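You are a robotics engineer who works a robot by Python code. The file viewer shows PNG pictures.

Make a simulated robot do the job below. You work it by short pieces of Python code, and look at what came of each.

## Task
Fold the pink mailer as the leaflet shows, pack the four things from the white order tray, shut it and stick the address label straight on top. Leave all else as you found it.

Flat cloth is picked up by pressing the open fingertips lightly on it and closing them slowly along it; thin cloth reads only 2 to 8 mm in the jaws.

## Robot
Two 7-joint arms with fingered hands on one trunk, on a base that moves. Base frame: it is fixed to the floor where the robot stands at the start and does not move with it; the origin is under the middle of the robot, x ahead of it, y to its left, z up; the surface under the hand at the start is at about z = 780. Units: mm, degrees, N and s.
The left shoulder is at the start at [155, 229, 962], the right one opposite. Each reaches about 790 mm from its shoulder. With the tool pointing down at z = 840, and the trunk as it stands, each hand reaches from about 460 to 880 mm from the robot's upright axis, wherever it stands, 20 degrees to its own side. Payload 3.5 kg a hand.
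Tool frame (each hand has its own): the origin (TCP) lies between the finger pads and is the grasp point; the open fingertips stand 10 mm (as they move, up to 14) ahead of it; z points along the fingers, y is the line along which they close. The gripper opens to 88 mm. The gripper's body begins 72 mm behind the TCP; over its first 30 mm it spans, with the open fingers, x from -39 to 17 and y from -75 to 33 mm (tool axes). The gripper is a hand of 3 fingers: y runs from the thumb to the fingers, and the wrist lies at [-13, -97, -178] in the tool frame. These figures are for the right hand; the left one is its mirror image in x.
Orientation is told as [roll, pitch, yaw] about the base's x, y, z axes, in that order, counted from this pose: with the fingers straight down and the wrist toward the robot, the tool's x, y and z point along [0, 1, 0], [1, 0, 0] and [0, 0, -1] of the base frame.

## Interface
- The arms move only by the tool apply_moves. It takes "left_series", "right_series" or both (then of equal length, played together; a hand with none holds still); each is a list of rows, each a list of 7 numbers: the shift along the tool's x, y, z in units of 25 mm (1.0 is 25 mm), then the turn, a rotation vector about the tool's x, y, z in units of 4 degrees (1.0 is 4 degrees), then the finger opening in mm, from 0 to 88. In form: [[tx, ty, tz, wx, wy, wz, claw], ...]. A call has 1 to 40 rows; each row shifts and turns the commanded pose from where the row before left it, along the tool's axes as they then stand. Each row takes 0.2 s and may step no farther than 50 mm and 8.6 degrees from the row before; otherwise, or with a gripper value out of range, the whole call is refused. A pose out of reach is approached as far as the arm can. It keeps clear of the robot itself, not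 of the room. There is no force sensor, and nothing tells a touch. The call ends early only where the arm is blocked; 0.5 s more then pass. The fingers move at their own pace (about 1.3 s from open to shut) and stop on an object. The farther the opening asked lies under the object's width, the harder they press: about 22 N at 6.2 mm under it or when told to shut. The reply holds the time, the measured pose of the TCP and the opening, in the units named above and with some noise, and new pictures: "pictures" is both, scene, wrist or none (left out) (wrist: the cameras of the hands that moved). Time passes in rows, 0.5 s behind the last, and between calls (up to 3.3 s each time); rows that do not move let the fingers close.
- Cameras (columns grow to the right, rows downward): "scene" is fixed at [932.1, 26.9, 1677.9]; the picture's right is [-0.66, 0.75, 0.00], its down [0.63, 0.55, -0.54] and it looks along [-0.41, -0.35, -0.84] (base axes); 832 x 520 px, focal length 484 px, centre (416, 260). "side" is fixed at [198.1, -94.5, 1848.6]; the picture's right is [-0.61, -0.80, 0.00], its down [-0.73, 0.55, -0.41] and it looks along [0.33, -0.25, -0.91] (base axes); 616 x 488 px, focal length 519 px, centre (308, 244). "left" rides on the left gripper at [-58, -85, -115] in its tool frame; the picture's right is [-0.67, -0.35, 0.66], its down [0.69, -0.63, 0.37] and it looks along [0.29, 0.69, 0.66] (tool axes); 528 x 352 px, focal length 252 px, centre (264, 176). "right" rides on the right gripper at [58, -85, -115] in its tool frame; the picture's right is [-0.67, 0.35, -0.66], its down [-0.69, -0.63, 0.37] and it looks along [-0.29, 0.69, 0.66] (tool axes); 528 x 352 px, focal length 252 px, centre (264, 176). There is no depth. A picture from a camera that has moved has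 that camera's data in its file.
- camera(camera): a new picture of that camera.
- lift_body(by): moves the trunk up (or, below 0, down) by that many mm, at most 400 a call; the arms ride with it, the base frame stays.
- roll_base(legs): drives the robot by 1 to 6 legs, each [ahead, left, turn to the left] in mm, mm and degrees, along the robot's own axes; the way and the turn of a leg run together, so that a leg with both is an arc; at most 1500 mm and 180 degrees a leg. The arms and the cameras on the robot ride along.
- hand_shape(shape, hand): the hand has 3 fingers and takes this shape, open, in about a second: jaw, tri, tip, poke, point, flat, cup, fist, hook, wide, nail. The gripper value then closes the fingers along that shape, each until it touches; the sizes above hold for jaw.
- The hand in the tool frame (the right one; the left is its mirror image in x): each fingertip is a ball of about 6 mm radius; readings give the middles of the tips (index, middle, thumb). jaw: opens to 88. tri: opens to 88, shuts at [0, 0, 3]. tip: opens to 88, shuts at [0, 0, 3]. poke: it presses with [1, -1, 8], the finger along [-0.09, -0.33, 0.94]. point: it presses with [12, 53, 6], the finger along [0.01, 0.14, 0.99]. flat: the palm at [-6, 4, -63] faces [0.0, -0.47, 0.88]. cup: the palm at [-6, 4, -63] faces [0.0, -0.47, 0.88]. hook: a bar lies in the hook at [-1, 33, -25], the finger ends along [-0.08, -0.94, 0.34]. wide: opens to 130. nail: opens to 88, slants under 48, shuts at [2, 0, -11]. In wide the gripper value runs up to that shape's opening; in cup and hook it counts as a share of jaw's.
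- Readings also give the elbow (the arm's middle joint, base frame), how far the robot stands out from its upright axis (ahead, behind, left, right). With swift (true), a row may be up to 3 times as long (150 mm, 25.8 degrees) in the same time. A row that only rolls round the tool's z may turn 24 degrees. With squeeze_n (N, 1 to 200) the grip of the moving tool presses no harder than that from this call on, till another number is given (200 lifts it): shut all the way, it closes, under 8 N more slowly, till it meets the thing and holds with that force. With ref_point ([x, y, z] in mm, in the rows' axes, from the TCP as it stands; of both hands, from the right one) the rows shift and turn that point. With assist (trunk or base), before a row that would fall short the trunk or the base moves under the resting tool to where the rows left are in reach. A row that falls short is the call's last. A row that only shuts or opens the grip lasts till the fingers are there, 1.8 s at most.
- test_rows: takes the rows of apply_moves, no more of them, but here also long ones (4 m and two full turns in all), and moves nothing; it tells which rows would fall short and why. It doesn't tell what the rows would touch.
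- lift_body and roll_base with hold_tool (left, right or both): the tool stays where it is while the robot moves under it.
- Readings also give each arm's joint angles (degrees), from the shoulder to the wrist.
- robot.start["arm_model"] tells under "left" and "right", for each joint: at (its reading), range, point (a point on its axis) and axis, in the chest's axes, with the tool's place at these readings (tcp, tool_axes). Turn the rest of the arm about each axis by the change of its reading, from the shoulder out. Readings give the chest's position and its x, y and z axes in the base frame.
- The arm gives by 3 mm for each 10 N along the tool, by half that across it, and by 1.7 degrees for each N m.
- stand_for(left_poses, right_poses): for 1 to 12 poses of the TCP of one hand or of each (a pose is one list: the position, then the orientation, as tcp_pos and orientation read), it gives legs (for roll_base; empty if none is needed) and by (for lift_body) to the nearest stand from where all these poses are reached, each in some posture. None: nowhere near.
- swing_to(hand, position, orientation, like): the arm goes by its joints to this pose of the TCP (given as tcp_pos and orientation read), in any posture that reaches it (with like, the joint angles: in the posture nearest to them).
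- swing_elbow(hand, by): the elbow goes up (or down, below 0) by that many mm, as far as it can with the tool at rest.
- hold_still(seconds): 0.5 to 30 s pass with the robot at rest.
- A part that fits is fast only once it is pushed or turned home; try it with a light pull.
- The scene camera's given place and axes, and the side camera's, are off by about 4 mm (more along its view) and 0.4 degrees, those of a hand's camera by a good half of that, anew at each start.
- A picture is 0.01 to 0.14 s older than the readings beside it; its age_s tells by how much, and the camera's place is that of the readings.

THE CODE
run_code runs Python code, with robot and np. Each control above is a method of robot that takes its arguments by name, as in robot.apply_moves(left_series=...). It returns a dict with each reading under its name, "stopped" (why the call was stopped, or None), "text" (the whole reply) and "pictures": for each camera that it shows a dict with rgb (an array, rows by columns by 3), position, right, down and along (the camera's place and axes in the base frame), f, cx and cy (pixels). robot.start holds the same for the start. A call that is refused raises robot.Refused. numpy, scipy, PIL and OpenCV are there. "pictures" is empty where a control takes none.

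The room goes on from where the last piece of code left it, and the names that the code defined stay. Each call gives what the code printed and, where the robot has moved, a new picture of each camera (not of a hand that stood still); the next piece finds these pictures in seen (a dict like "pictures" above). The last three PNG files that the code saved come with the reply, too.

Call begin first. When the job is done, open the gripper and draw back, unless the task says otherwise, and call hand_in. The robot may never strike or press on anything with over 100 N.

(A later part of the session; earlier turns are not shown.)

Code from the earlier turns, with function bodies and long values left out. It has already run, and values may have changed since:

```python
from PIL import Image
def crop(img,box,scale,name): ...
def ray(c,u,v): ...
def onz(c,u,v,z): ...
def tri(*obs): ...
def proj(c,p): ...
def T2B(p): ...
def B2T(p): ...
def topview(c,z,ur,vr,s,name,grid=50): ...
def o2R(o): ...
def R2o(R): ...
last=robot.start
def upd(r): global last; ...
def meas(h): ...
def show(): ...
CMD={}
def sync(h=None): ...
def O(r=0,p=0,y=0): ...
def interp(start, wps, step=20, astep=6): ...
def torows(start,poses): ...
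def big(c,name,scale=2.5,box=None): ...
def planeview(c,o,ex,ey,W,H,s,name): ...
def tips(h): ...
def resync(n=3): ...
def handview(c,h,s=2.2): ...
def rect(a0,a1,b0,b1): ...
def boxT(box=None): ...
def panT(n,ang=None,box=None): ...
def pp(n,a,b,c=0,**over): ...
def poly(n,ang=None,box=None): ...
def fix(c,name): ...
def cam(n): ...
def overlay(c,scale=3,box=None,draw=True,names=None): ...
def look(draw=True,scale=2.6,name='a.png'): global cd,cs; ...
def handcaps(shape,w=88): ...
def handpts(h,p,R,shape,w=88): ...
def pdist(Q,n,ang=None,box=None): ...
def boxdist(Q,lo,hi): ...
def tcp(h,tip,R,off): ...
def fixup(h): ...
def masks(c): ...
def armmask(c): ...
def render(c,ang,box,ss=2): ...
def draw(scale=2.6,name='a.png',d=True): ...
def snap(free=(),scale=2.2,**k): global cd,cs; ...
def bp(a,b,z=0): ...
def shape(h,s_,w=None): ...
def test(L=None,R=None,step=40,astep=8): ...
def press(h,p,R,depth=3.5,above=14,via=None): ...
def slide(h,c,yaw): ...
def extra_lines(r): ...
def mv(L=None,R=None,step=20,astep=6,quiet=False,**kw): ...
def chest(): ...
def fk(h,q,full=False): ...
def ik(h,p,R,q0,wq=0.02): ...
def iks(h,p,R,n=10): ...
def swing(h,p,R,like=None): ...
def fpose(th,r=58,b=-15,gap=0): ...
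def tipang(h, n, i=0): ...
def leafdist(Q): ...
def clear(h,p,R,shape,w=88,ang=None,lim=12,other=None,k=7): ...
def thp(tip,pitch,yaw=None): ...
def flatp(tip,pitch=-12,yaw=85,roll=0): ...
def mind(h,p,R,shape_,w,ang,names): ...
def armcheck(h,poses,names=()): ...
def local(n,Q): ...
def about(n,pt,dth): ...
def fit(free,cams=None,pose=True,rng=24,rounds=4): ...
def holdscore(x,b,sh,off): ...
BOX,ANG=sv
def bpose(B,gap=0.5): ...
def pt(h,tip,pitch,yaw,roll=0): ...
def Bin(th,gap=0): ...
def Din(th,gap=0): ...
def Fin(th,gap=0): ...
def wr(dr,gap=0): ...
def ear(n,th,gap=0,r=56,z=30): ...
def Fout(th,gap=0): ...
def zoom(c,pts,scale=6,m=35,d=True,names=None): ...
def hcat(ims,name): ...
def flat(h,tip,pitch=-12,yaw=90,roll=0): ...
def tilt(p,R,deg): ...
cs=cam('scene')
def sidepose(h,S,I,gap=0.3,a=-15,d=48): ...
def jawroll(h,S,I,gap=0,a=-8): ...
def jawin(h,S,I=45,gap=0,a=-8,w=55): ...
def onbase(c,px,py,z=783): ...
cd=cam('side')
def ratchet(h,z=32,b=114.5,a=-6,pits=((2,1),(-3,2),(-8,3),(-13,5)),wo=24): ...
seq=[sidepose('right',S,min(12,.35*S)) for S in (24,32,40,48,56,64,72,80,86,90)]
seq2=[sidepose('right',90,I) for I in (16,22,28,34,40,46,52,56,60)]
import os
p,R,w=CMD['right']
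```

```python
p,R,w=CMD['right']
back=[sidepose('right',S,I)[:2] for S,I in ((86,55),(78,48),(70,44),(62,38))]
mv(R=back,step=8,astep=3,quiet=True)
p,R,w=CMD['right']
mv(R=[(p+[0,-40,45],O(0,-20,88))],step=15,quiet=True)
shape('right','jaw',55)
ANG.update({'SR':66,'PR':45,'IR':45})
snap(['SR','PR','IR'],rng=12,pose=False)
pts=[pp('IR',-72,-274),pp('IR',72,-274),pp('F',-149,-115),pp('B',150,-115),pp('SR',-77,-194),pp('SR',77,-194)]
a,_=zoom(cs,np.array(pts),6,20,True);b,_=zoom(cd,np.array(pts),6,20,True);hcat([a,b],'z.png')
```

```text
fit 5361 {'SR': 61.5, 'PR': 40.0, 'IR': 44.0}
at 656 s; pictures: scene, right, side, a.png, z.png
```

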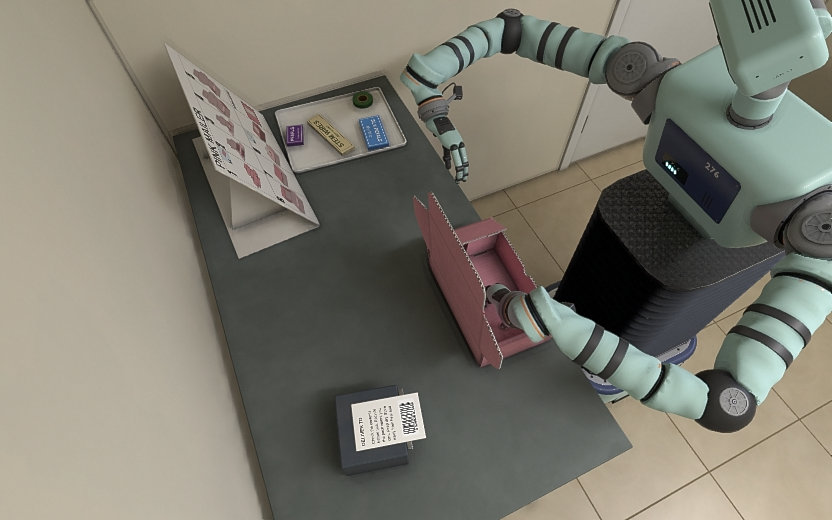

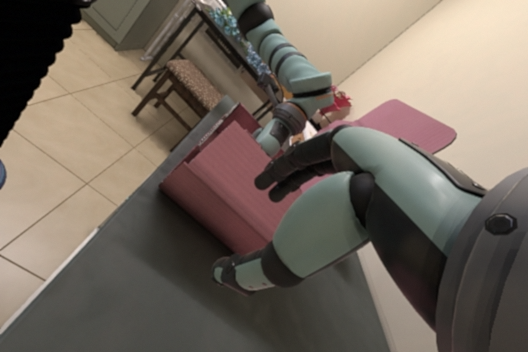

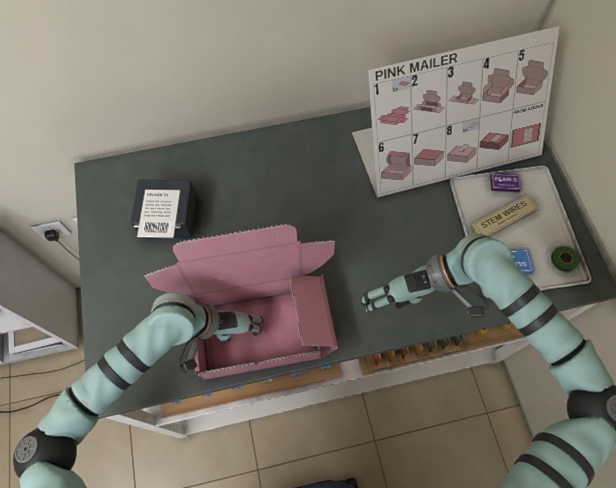

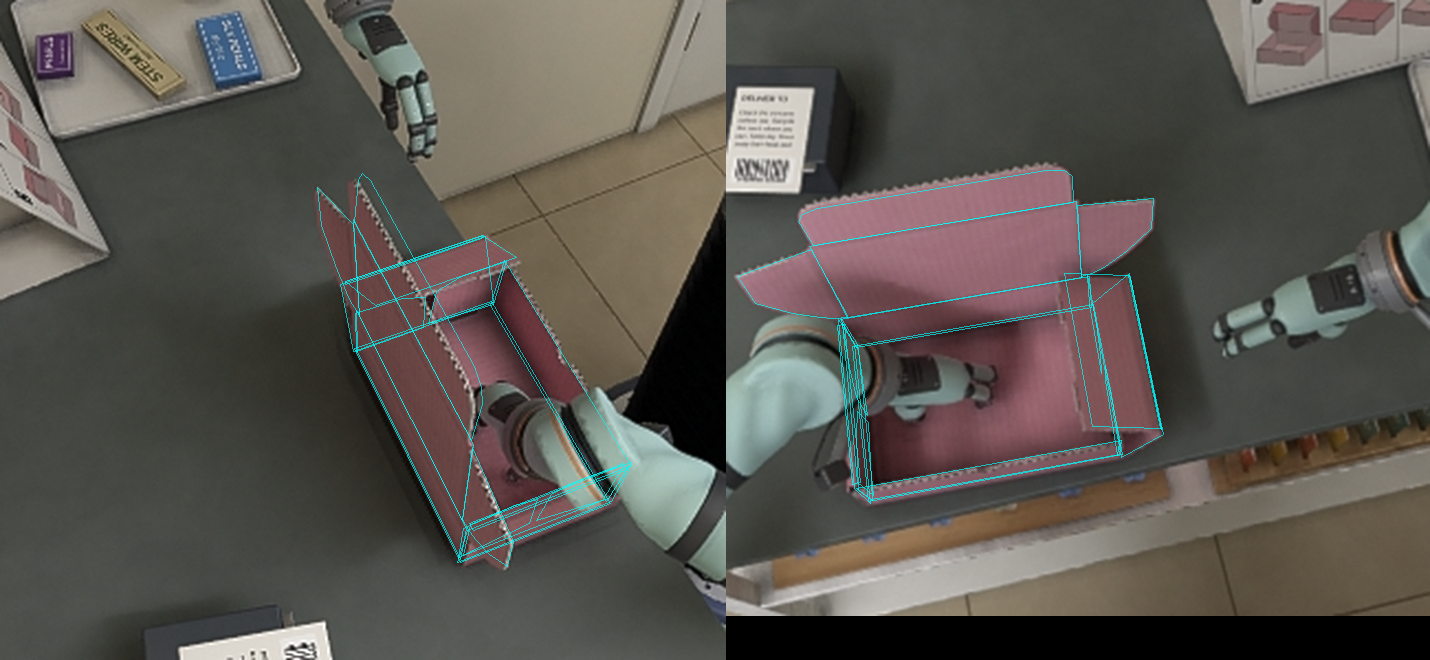

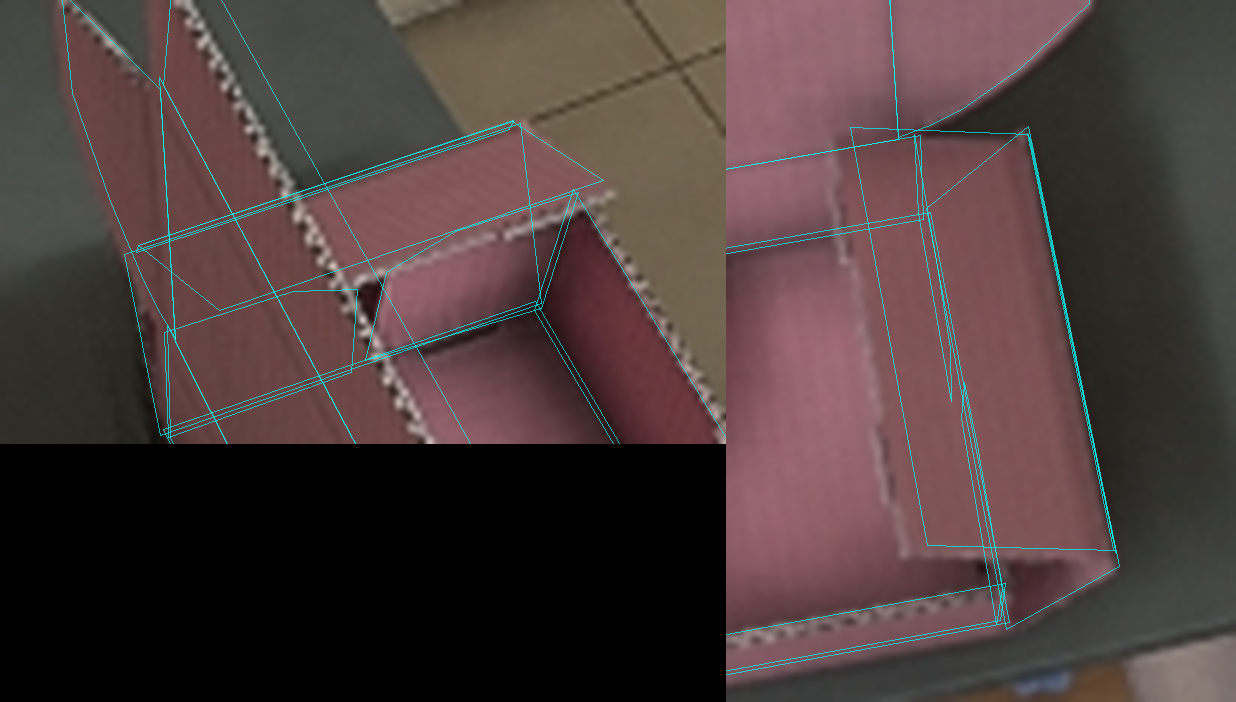

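```python
ANG.update({'SR':64,'PR':44,'IR':44})
fixup('right')
oth=('left',*meas('left'),'jaw',50)
j0=jawin('right',64,44,gap=14)
js=[jawin('right',S) for S in (64,70,76,82,86,90)]
jr=[jawroll('right',90,I) for I in (52,58,64,70,75)]
for q in [j0]+js+jr: print(q[3]['SR'],q[3]['IR'],q[0].round(),R2o(q[1]).round(),round(q[2]),clear('right',q[0],q[1],'jaw',q[2],ang=q[3],lim=6,other=oth,k=5))
test(R=[q[:3] for q in [j0]+js+jr]);armcheck('right',[j0]+js+jr,names=['DR','lid'])
print(CMD['right'][0])
```

```text
64 44 [ 497. -104.  879.] [  0. -35.  88.] 55 
64 45 [497. -96. 866.] [  0. -35.  88.] 55 IR/mid2:-0.3 IR/idx2:0.2
70 45 [497. -86. 865.] [  0. -34.  88.] 55 IR/mid2:-0.3 IR/idx2:0.2 SR/thb2:6.0
76 45 [498. -76. 863.] [  0. -32.  88.] 55 IR/mid2:-0.3 IR/idx2:0.2 SR/thb2:4.6
82 45 [498. -66. 860.] [  0. -31.  88.] 55 IR/mid2:-0.3 IR/idx2:0.2 SR/thb2:2.8
86 45 [498. -60. 858.] [  0. -30.  88.] 55 IR/mid2:-0.2 IR/idx2:0.2 SR/thb2:1.4
90 45 [499. -54. 855.] [  0. -29.  88.] 55 IR/mid2:-0.2 SR/thb2:-0.2 IR/idx2:0.2 FeR/thb2:1.5
90 52 [499. -54. 848.] [  0. -21.  88.] 52 IR/mid2:-0.2 SR/thb2:0.1 IR/idx2:0.2 FeR/thb2:1.8 SR/thb1:4.7
90 58 [499. -54. 842.] [  0. -14.  88.] 48 IR/mid2:-0.2 SR/thb2:-0.1 IR/idx2:0.2 FeR/thb2:1.7 SR/thb1:3.3
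90 64 [498. -55. 835.] [ 0. -8. 88.] 44 SR/thb2:-0.2 IR/mid2:-0.1 IR/idx2:0.2 FeR/thb2:1.6 SR/thb1:2.3
90 70 [498. -58. 829.] [ 0. -4. 88.] 38 SR/thb2:-0.2 IR/mid2:-0.1 IR/idx2:0.2 SR/thb1:1.5 FeR/thb2:1.6
90 75 [498. -61. 824.] [ 0. -0. 88.] 32 SR/thb2:-0.3 IR/mid2:-0.0 IR/idx2:0.2 SR/thb1:1.0 FeR/thb2:1.5
15 rows: ['every row is in reach']
right keep worst (46, 'DR', 11) elbow z [948, 940, 941, 943, 945, 946, 947, 966, 981, 991, 998, 1002]
right mid worst (46, 'DR', 11) elbow z [911, 886, 879, 878, 879, 879, 880, 901, 918, 932, 942, 950]
[ 472.33561461 -201.78849614  916.2       ]
at 656 s; pictures: scene, side
```

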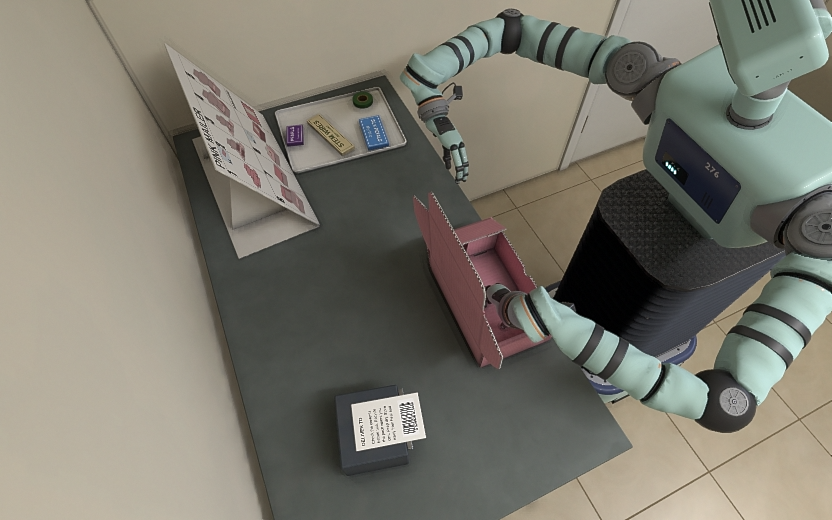

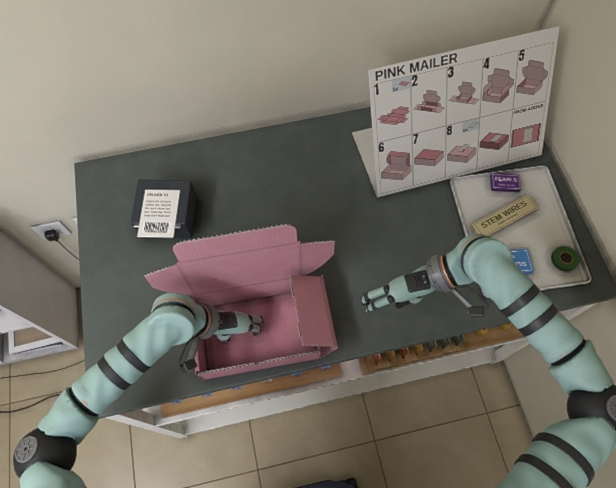

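```python
pre=(j0[0]+[0,-25,28],j0[1],55)
print(clear('right',*pre[:2],'jaw',55))
mv(R=[pre],step=15,quiet=True);fixup('right')
mv(R=[j0[:3]],step=8,quiet=True)
mv(R=[q[:3] for q in js],step=5,astep=2)
ANG.update(js[-1][3]);look(True,2.2)
```

```text
right at [499.2 -57.7 857.2] [ -0.1 -29.2  87.7] err [ 0.7 -3.5  2.3] w 56.1 q [53, 52, -29, 94, 136, -72, -38]
at 662 s; pictures: scene, right, side, a.png
```

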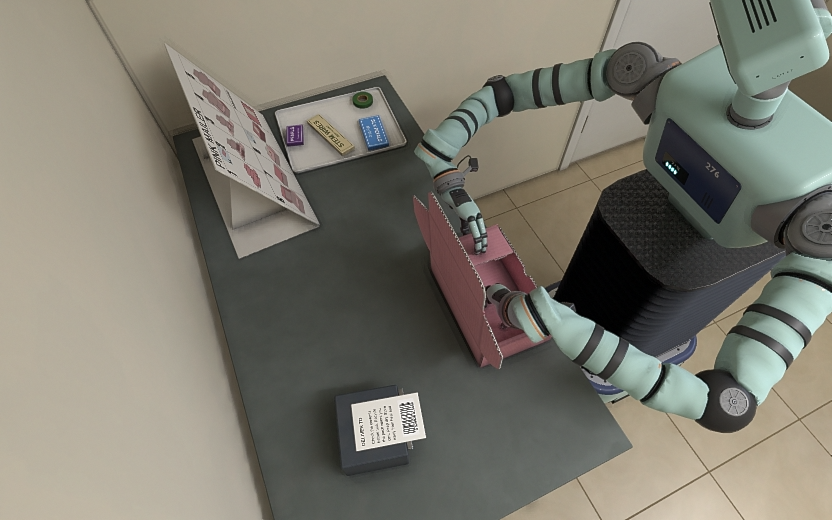

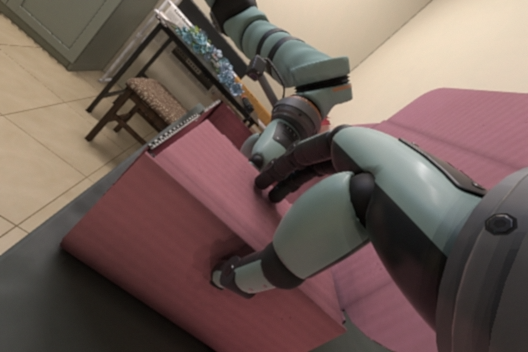

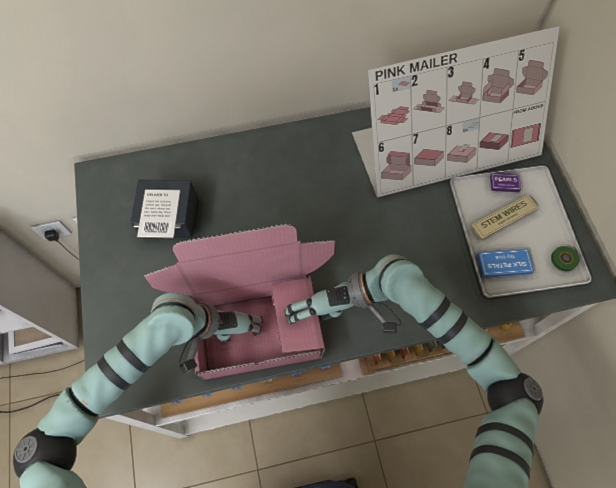

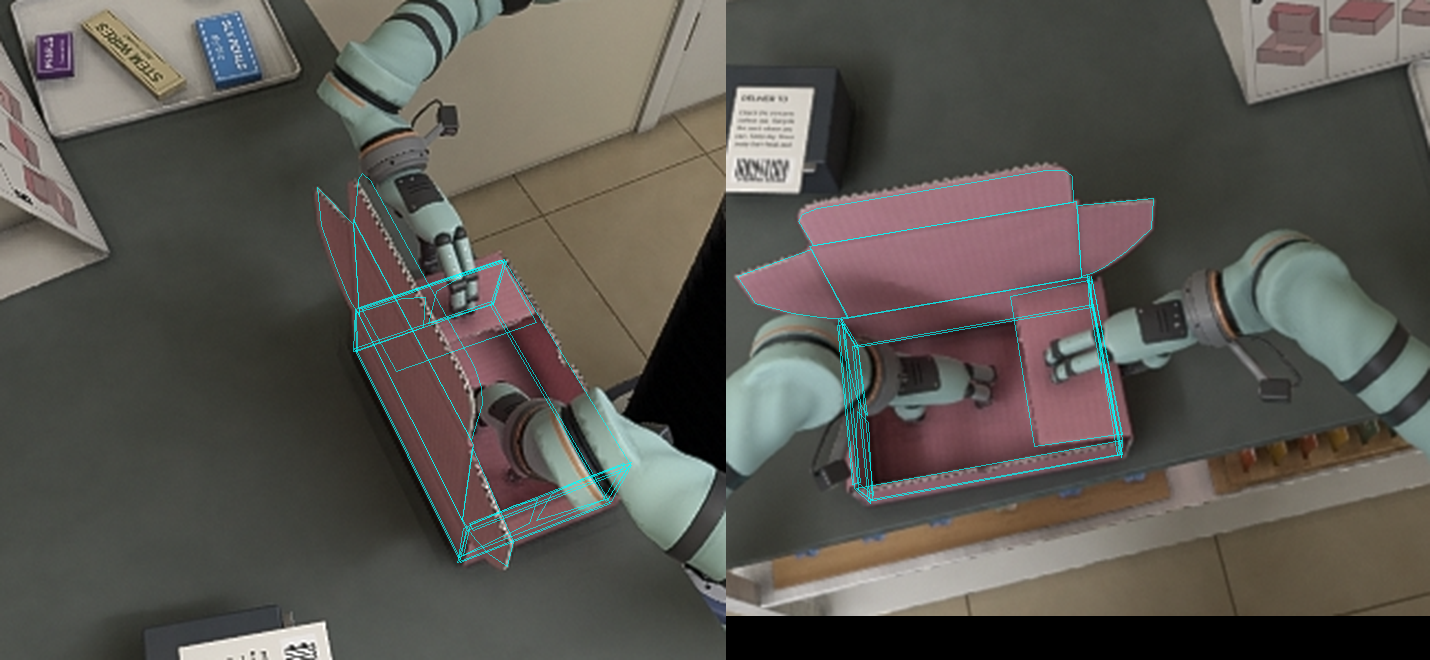

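```python
off=np.array([0,2.5,-0.5])
mv(R=[(q[0]+off,q[1],q[2],2) for q in jr],step=5,astep=3)
ANG.update(jr[-1][3]);look(True,2.2)
print(local('base',tips('right')).round(1))
cl=cam('left');overlay(cl,2.5,(0,0,400,230),False).save('z.png')
```

```text
right at [498.3 -62.5 827.2] [ 0.2 -0.1 87.7] err [ 0.  -4.3  3.7] w 31.1 q [70, 54, -46, 96, 120, -82, -16]
[[ -12.2  -86.    41.8]
 [   1.4  -84.2   41.6]
 [  -8.  -124.9   42.1]]
at 666 s; pictures: scene, right, side, a.png, z.png
```

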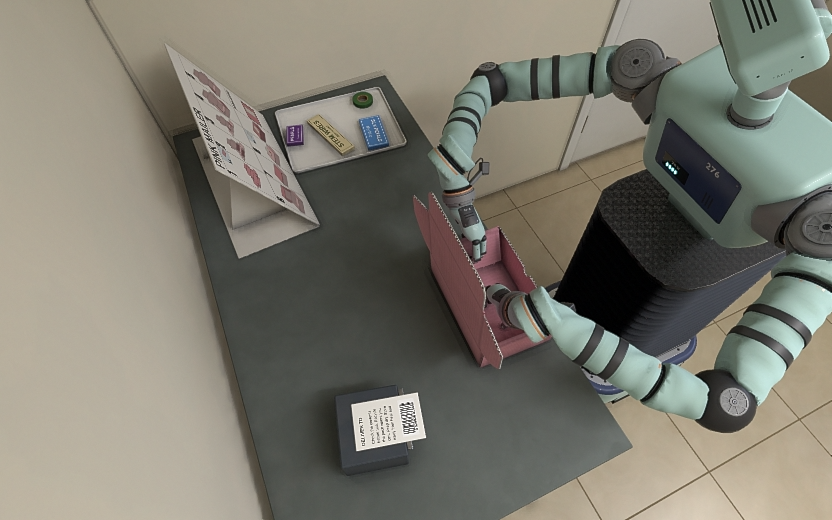

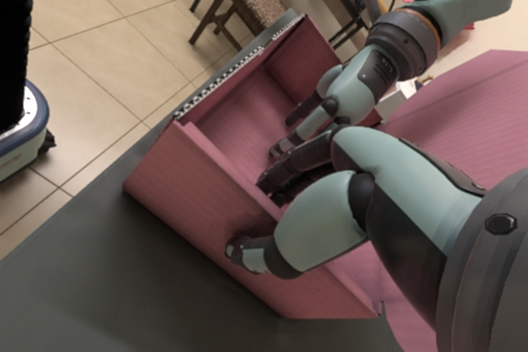

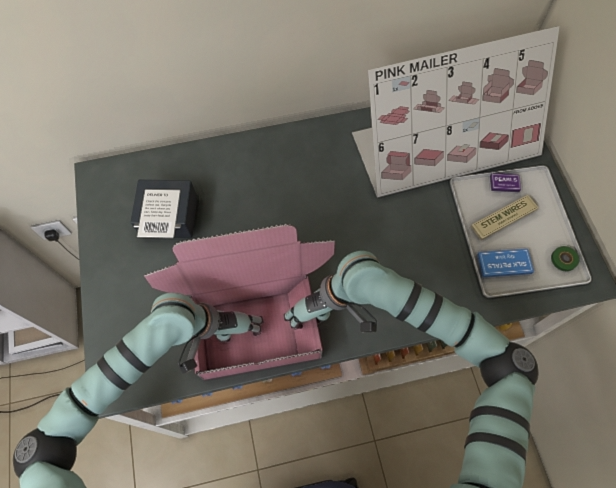

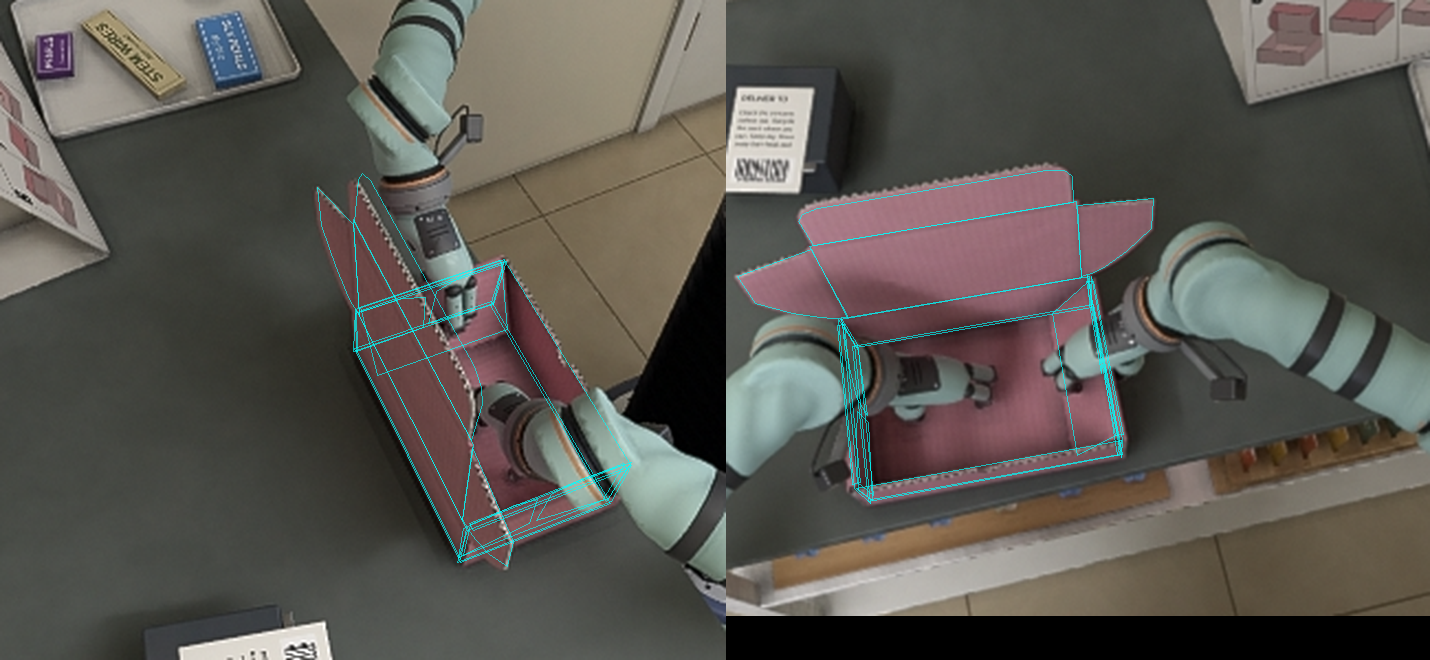

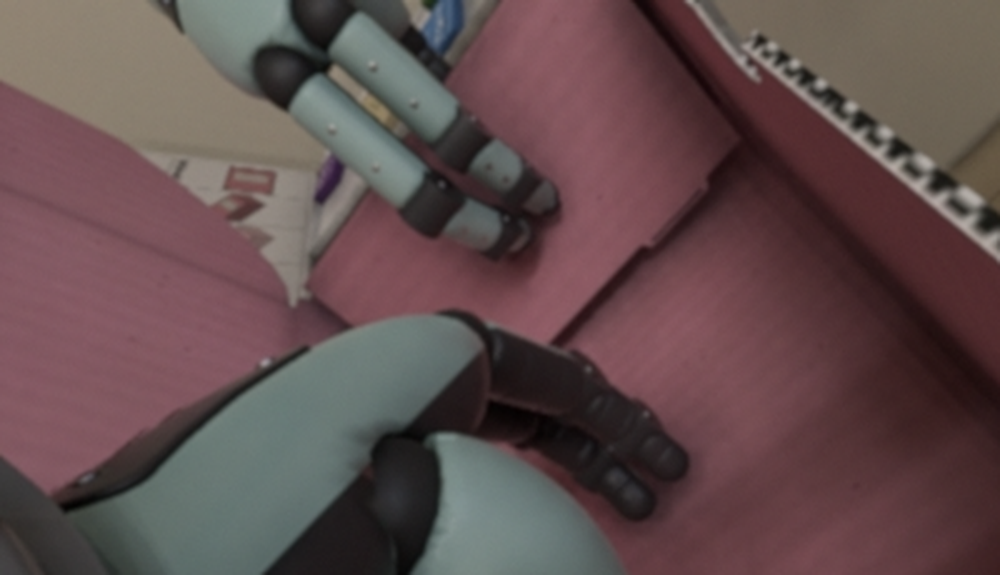

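```python
q=jawroll('right',90,80)
mv(R=[(q[0]+off,q[1],q[2],2)],step=4,astep=2)
print(local('base',tips('right')).round(1))
ratchet('right',b=113)
cl=cam('left');overlay(cl,2.5,(0,0,400,230),False).save('z.png')
```

```text
right at [498.6 -65.5 822.5] [-0.1  2.7 87.7] err [ 0.5 -4.1  3.3] w 24.4 q [71, 54, -48, 97, 119, -83, -14]
[[ -12.2  -94.    35.8]
 [   0.7  -92.1   36.2]
 [  -7.6 -123.9   38.4]]
shut 20.5 [[-11.0, -95.6, 32.0], [3.4, -95.1, 31.9], [-5.6, -125.0, 36.3]] [ 0.2 -3.9  3.2]
2 20.4 [[-10.5, -96.2, 35.0], [3.2, -96.4, 35.4], [-5.1, -124.9, 38.2]] [ 0.8 -4.7  3.7]
-3 18.8 [[-11.3, -96.5, 35.0], [3.9, -97.0, 36.2], [-5.1, -123.6, 35.8]] [ 0.8 -3.2  0.9]
-8 18.4 [[-10.8, -98.2, 37.0], [3.3, -97.3, 38.3], [-5.7, -122.6, 36.3]] [ 0.2 -3.3  0.3]
-13 17.7 [[-9.6, -99.7, 41.8], [4.5, -98.9, 43.2], [-4.3, -122.5, 39.3]] [ 1.6 -3.2  1.9]
at 674 s; pictures: scene, right, side, z.png
```

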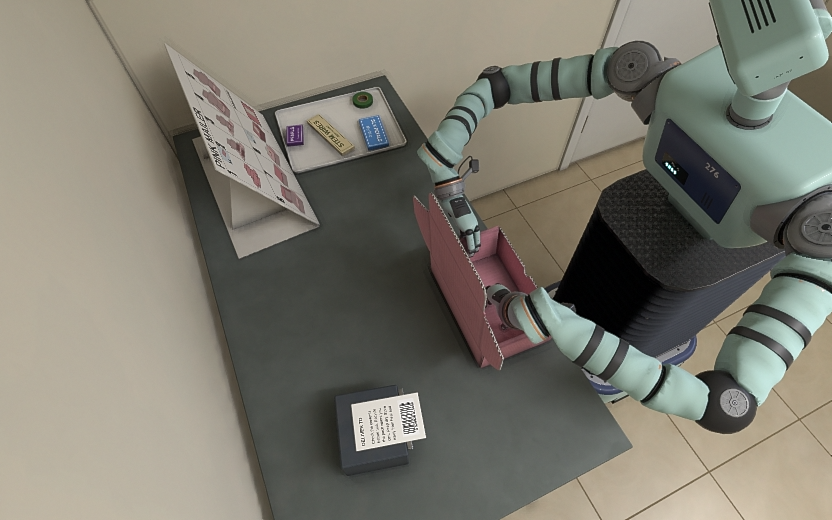

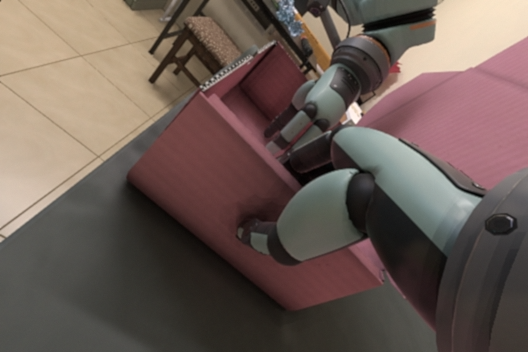

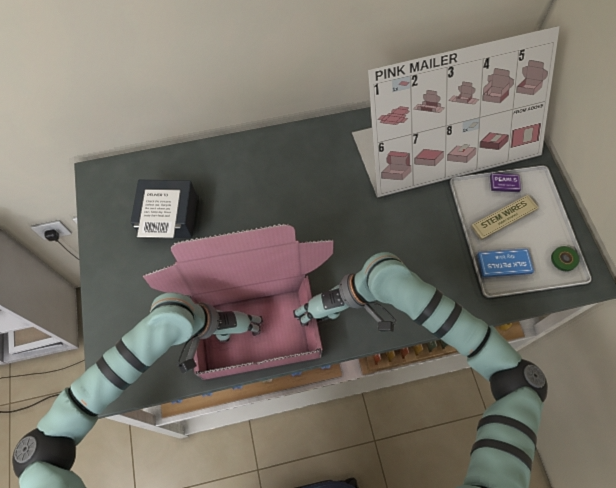

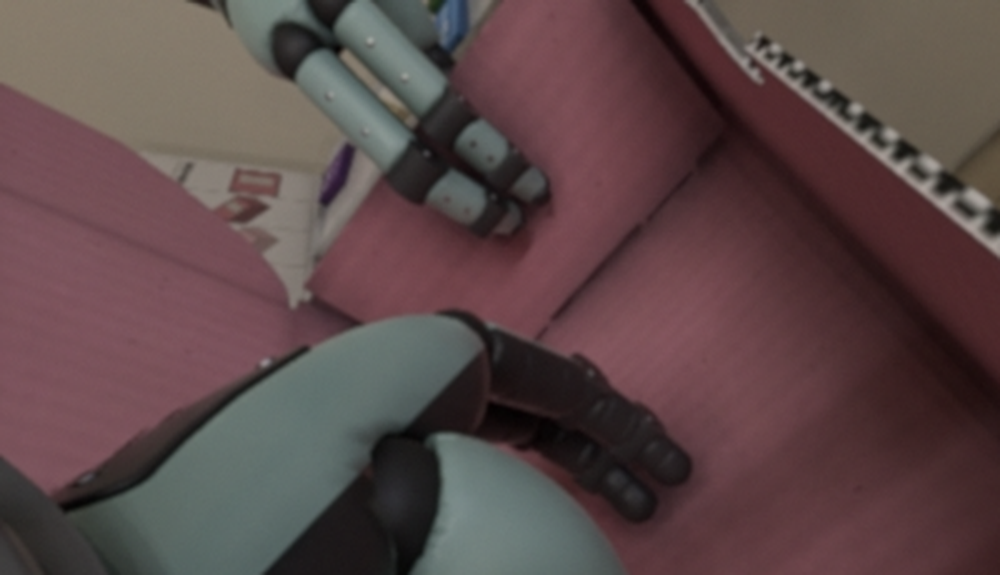

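```python
ratchet('right',b=115,z=29)
cl=cam('left');overlay(cl,2.5,(0,0,400,230),False).save('z.png')
```

```text
shut 18.1 [[-10.7, -100.0, 33.2], [4.4, -99.8, 32.7], [-6.0, -122.3, 36.8]] [ 0.9 -1.2  5.2]
2 17.3 [[-10.9, -100.7, 33.6], [3.0, -100.8, 34.1], [-5.6, -122.2, 36.4]] [ 0.8 -1.5  4.2]
-3 11.9 [[-11.2, -105.4, 33.9], [4.9, -104.7, 33.1], [-5.8, -121.7, 33.5]] [ 0.6 -2.6  1.4]
-8 11.5 [[-9.8, -108.7, 35.3], [3.8, -107.8, 34.1], [-6.4, -124.7, 35.0]] [ 0.1 -5.   0.8]
-13 11.6 [[-10.0, -107.2, 36.6], [3.6, -106.4, 35.4], [-6.7, -123.2, 34.8]] [-0.1 -3.4 -0.9]
at 682 s; pictures: scene, right, side, z.png
```

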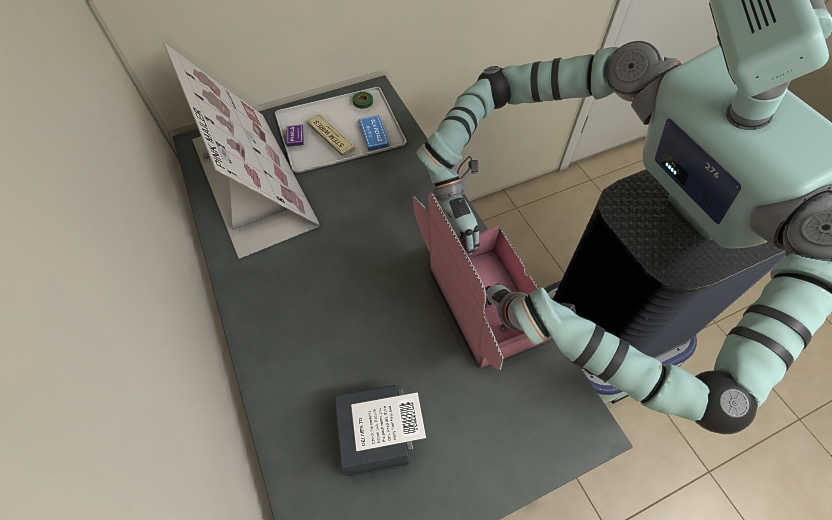

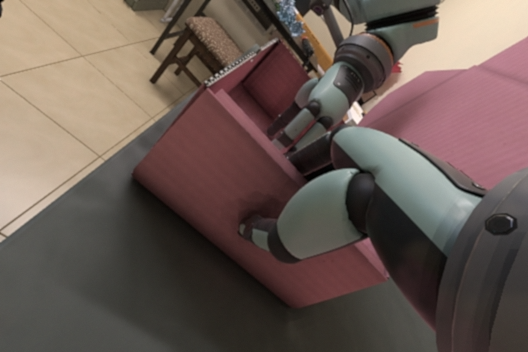

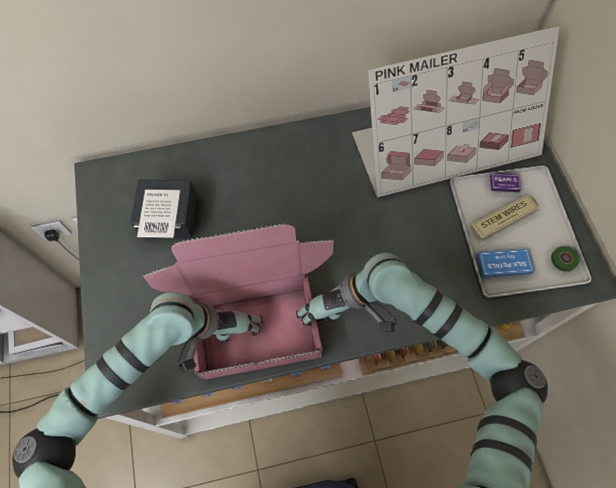

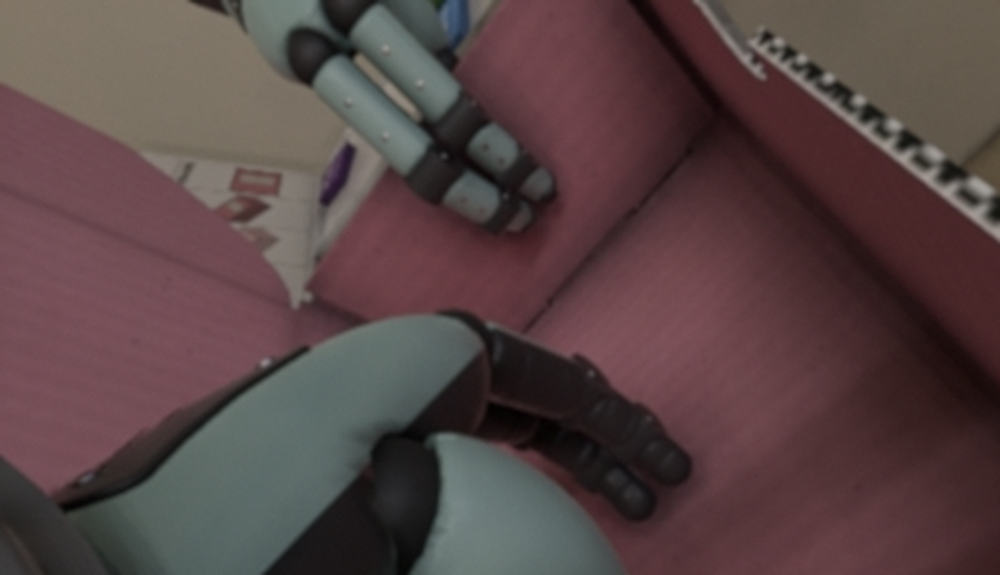

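```python
ratchet('right',b=114.5,z=27,pits=((2,1),(-3,2),(-8,3)),wo=22)
cl=cam('left');a=overlay(cl,2.5,(100,0,400,200),False)
mv(R=[(None,O(0,0,90+BOX['yaw']),34)],quiet=True)
upd(robot.hold_still(seconds=1))
cl=cam('left');b=overlay(cl,2.5,(100,0,400,200),False)
hcat([a,b],'z.png')
```

```text
shut 9.2 [[-12.0, -106.4, 27.5], [2.7, -106.7, 27.3], [-6.5, -123.1, 30.1]] [-0.4 -3.6  1.9]
2 8.5 [[-10.0, -107.2, 28.6], [2.7, -106.5, 27.9], [-6.5, -123.1, 29.7]] [-0.4 -3.5  0.8]
-3 8.2 [[-13.3, -105.5, 31.3], [1.4, -104.8, 30.5], [-6.3, -122.4, 30.3]] [-0.2 -2.5  1.5]
-8 8.2 [[-13.9, -107.4, 30.9], [0.8, -106.6, 30.1], [-5.8, -123.4, 30.4]] [-0.9 -4.2 -0.9]
at 693 s; pictures: scene, right, side, z.png
```

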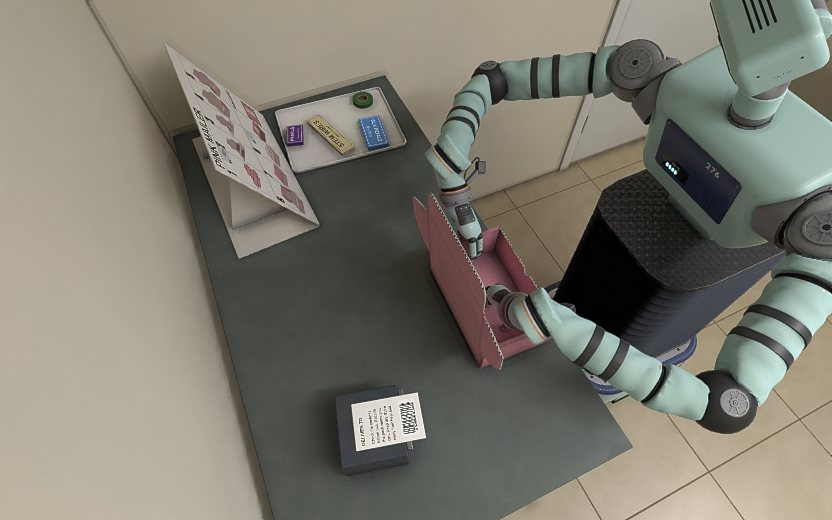

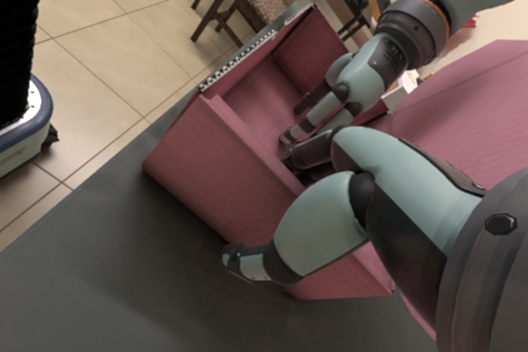

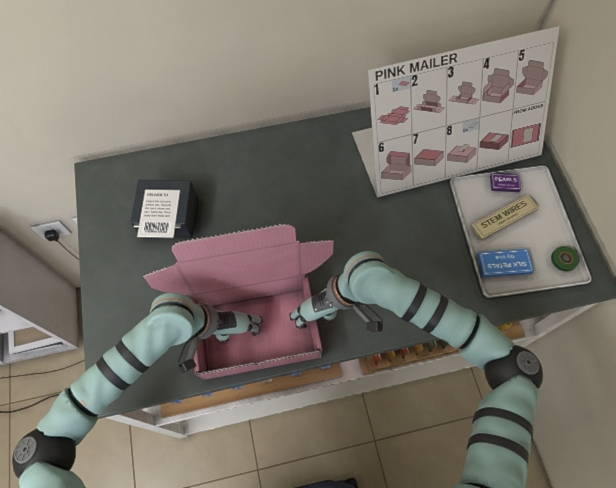

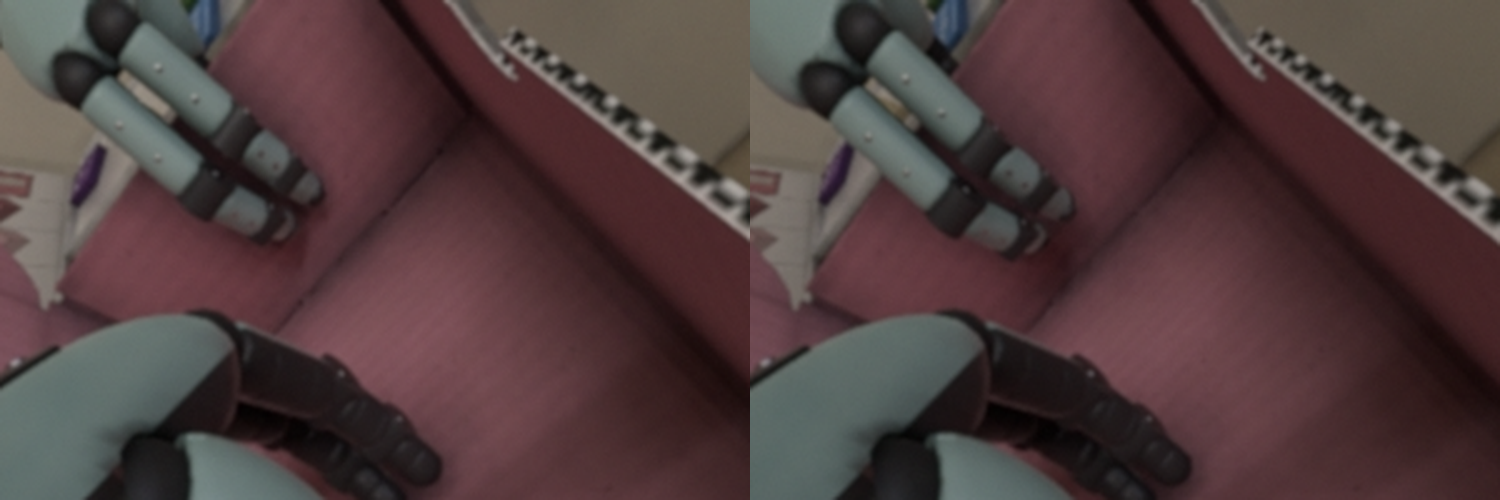

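```python
p,R,w=CMD['right']
mv(R=[(p+[0,0,95],R),(p+[-20,-120,150],O(0,0,60))],step=15,quiet=True)
p,R,w=CMD['left']
mv(L=[(p+[0,0,22],R)],step=6,quiet=True);sync('left');fixup('left')
p,R,w=CMD['left']
mv(L=[(p+[-5,0,110],R),(np.array([450,260,960.]),O(0,0,-50))],step=20,quiet=True)
ANG.update({'SR':90,'PR':90,'IR':90,'FeR':90,'BeR':90,'FeL':90,'BeL':90})
snap(['F','B','tuck'],rng=6)
topview(cd,783,(420,820),(-730,-400),2.2,'t1.png');topview(cs,783,(420,820),(-730,-400),2.2,'t2.png')
hcat([Image.open('t1.png'),Image.open('t2.png')],'z.png');os.remove('t1.png');os.remove('t2.png')
```

```text
fit 5654 {'u': 510.7, 'v': 45.2, 'yaw': -1.9, 'F': 86.5, 'B': 86.1, 'tuck': 7.2}
at 701 s; pictures: scene, right, left, side, a.png, z.png
```

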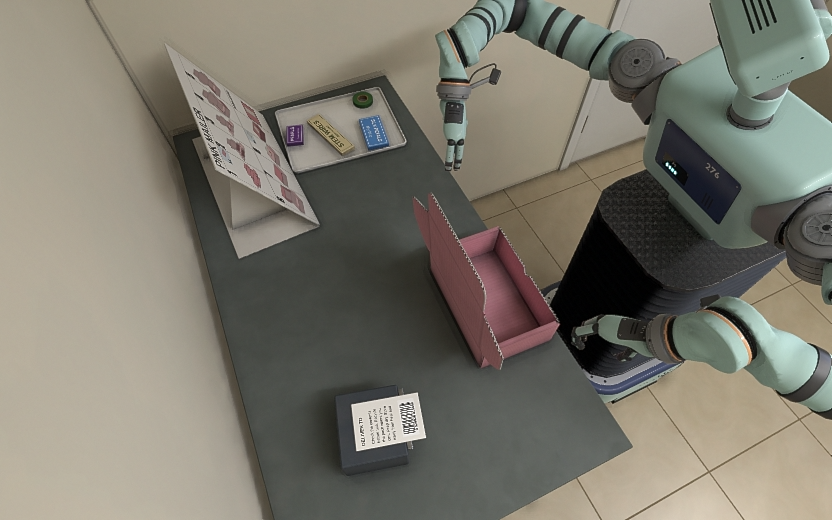

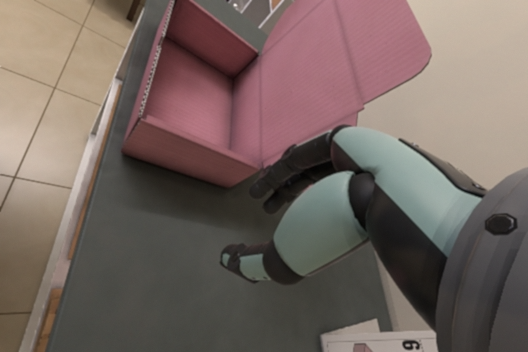

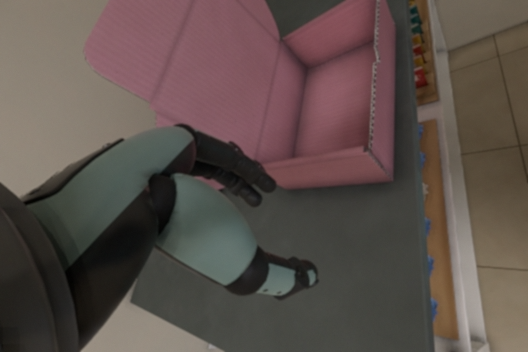

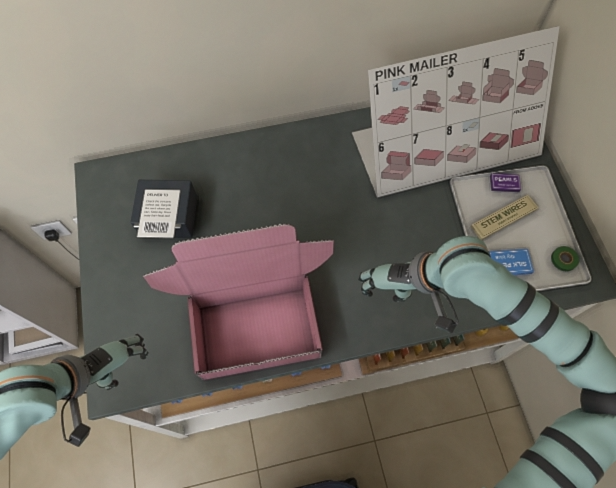

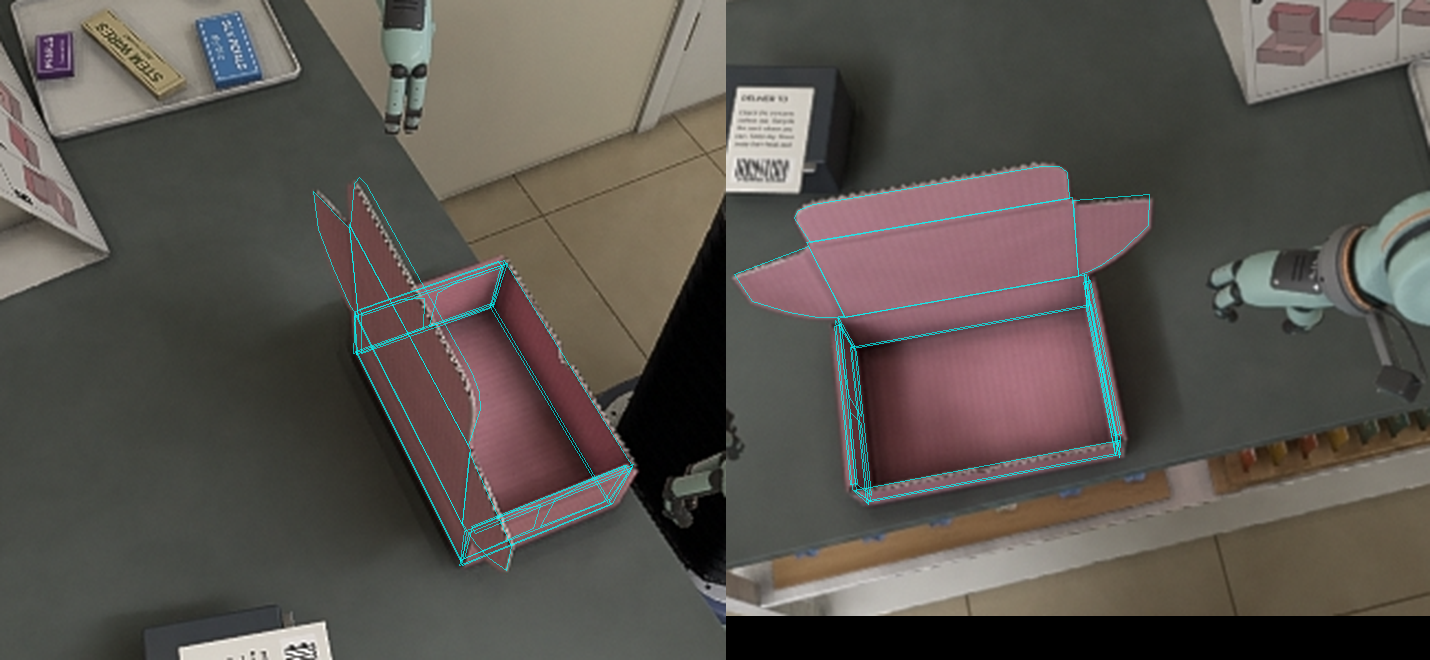

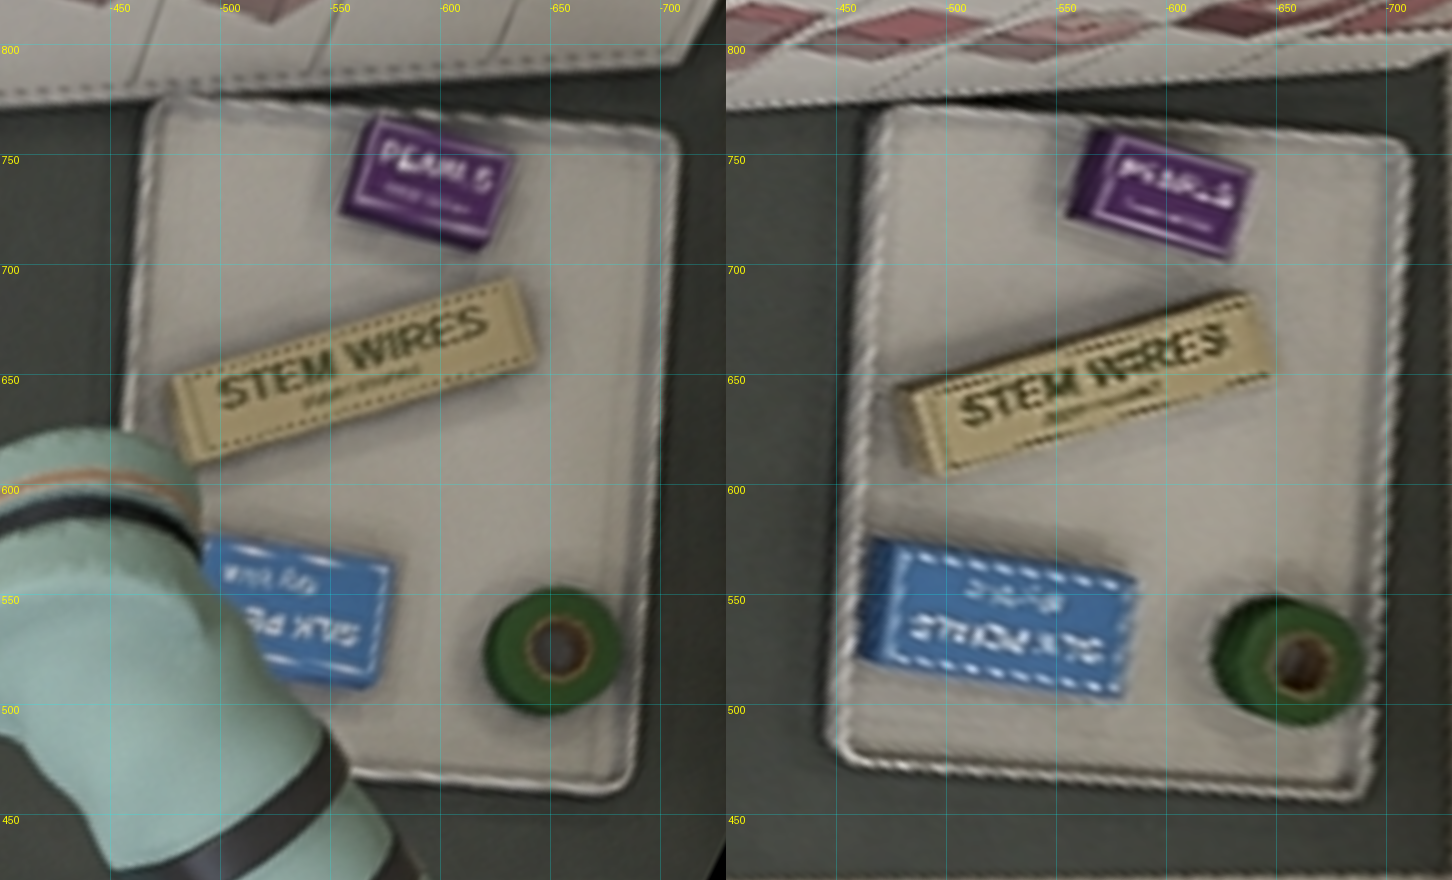

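```python
def tv2px(c,x,y,z=783,u1=820,v1=-400,s=2.2):
    return proj(c,T2B(np.array([[u1-y/s,v1-x/s,z]])))[0]
for z in (800,806):
    ims=[]
    for c in (cd,cs):
        topview(c,z,(470,780),(-700,-440),2.8,'t1.png',grid=20);ims.append(Image.open('t1.png').copy())
    hcat(ims,f'z{z}.png')
os.remove('t1.png')
```

```text
at 701 s; pictures: z800.png, z806.png
```

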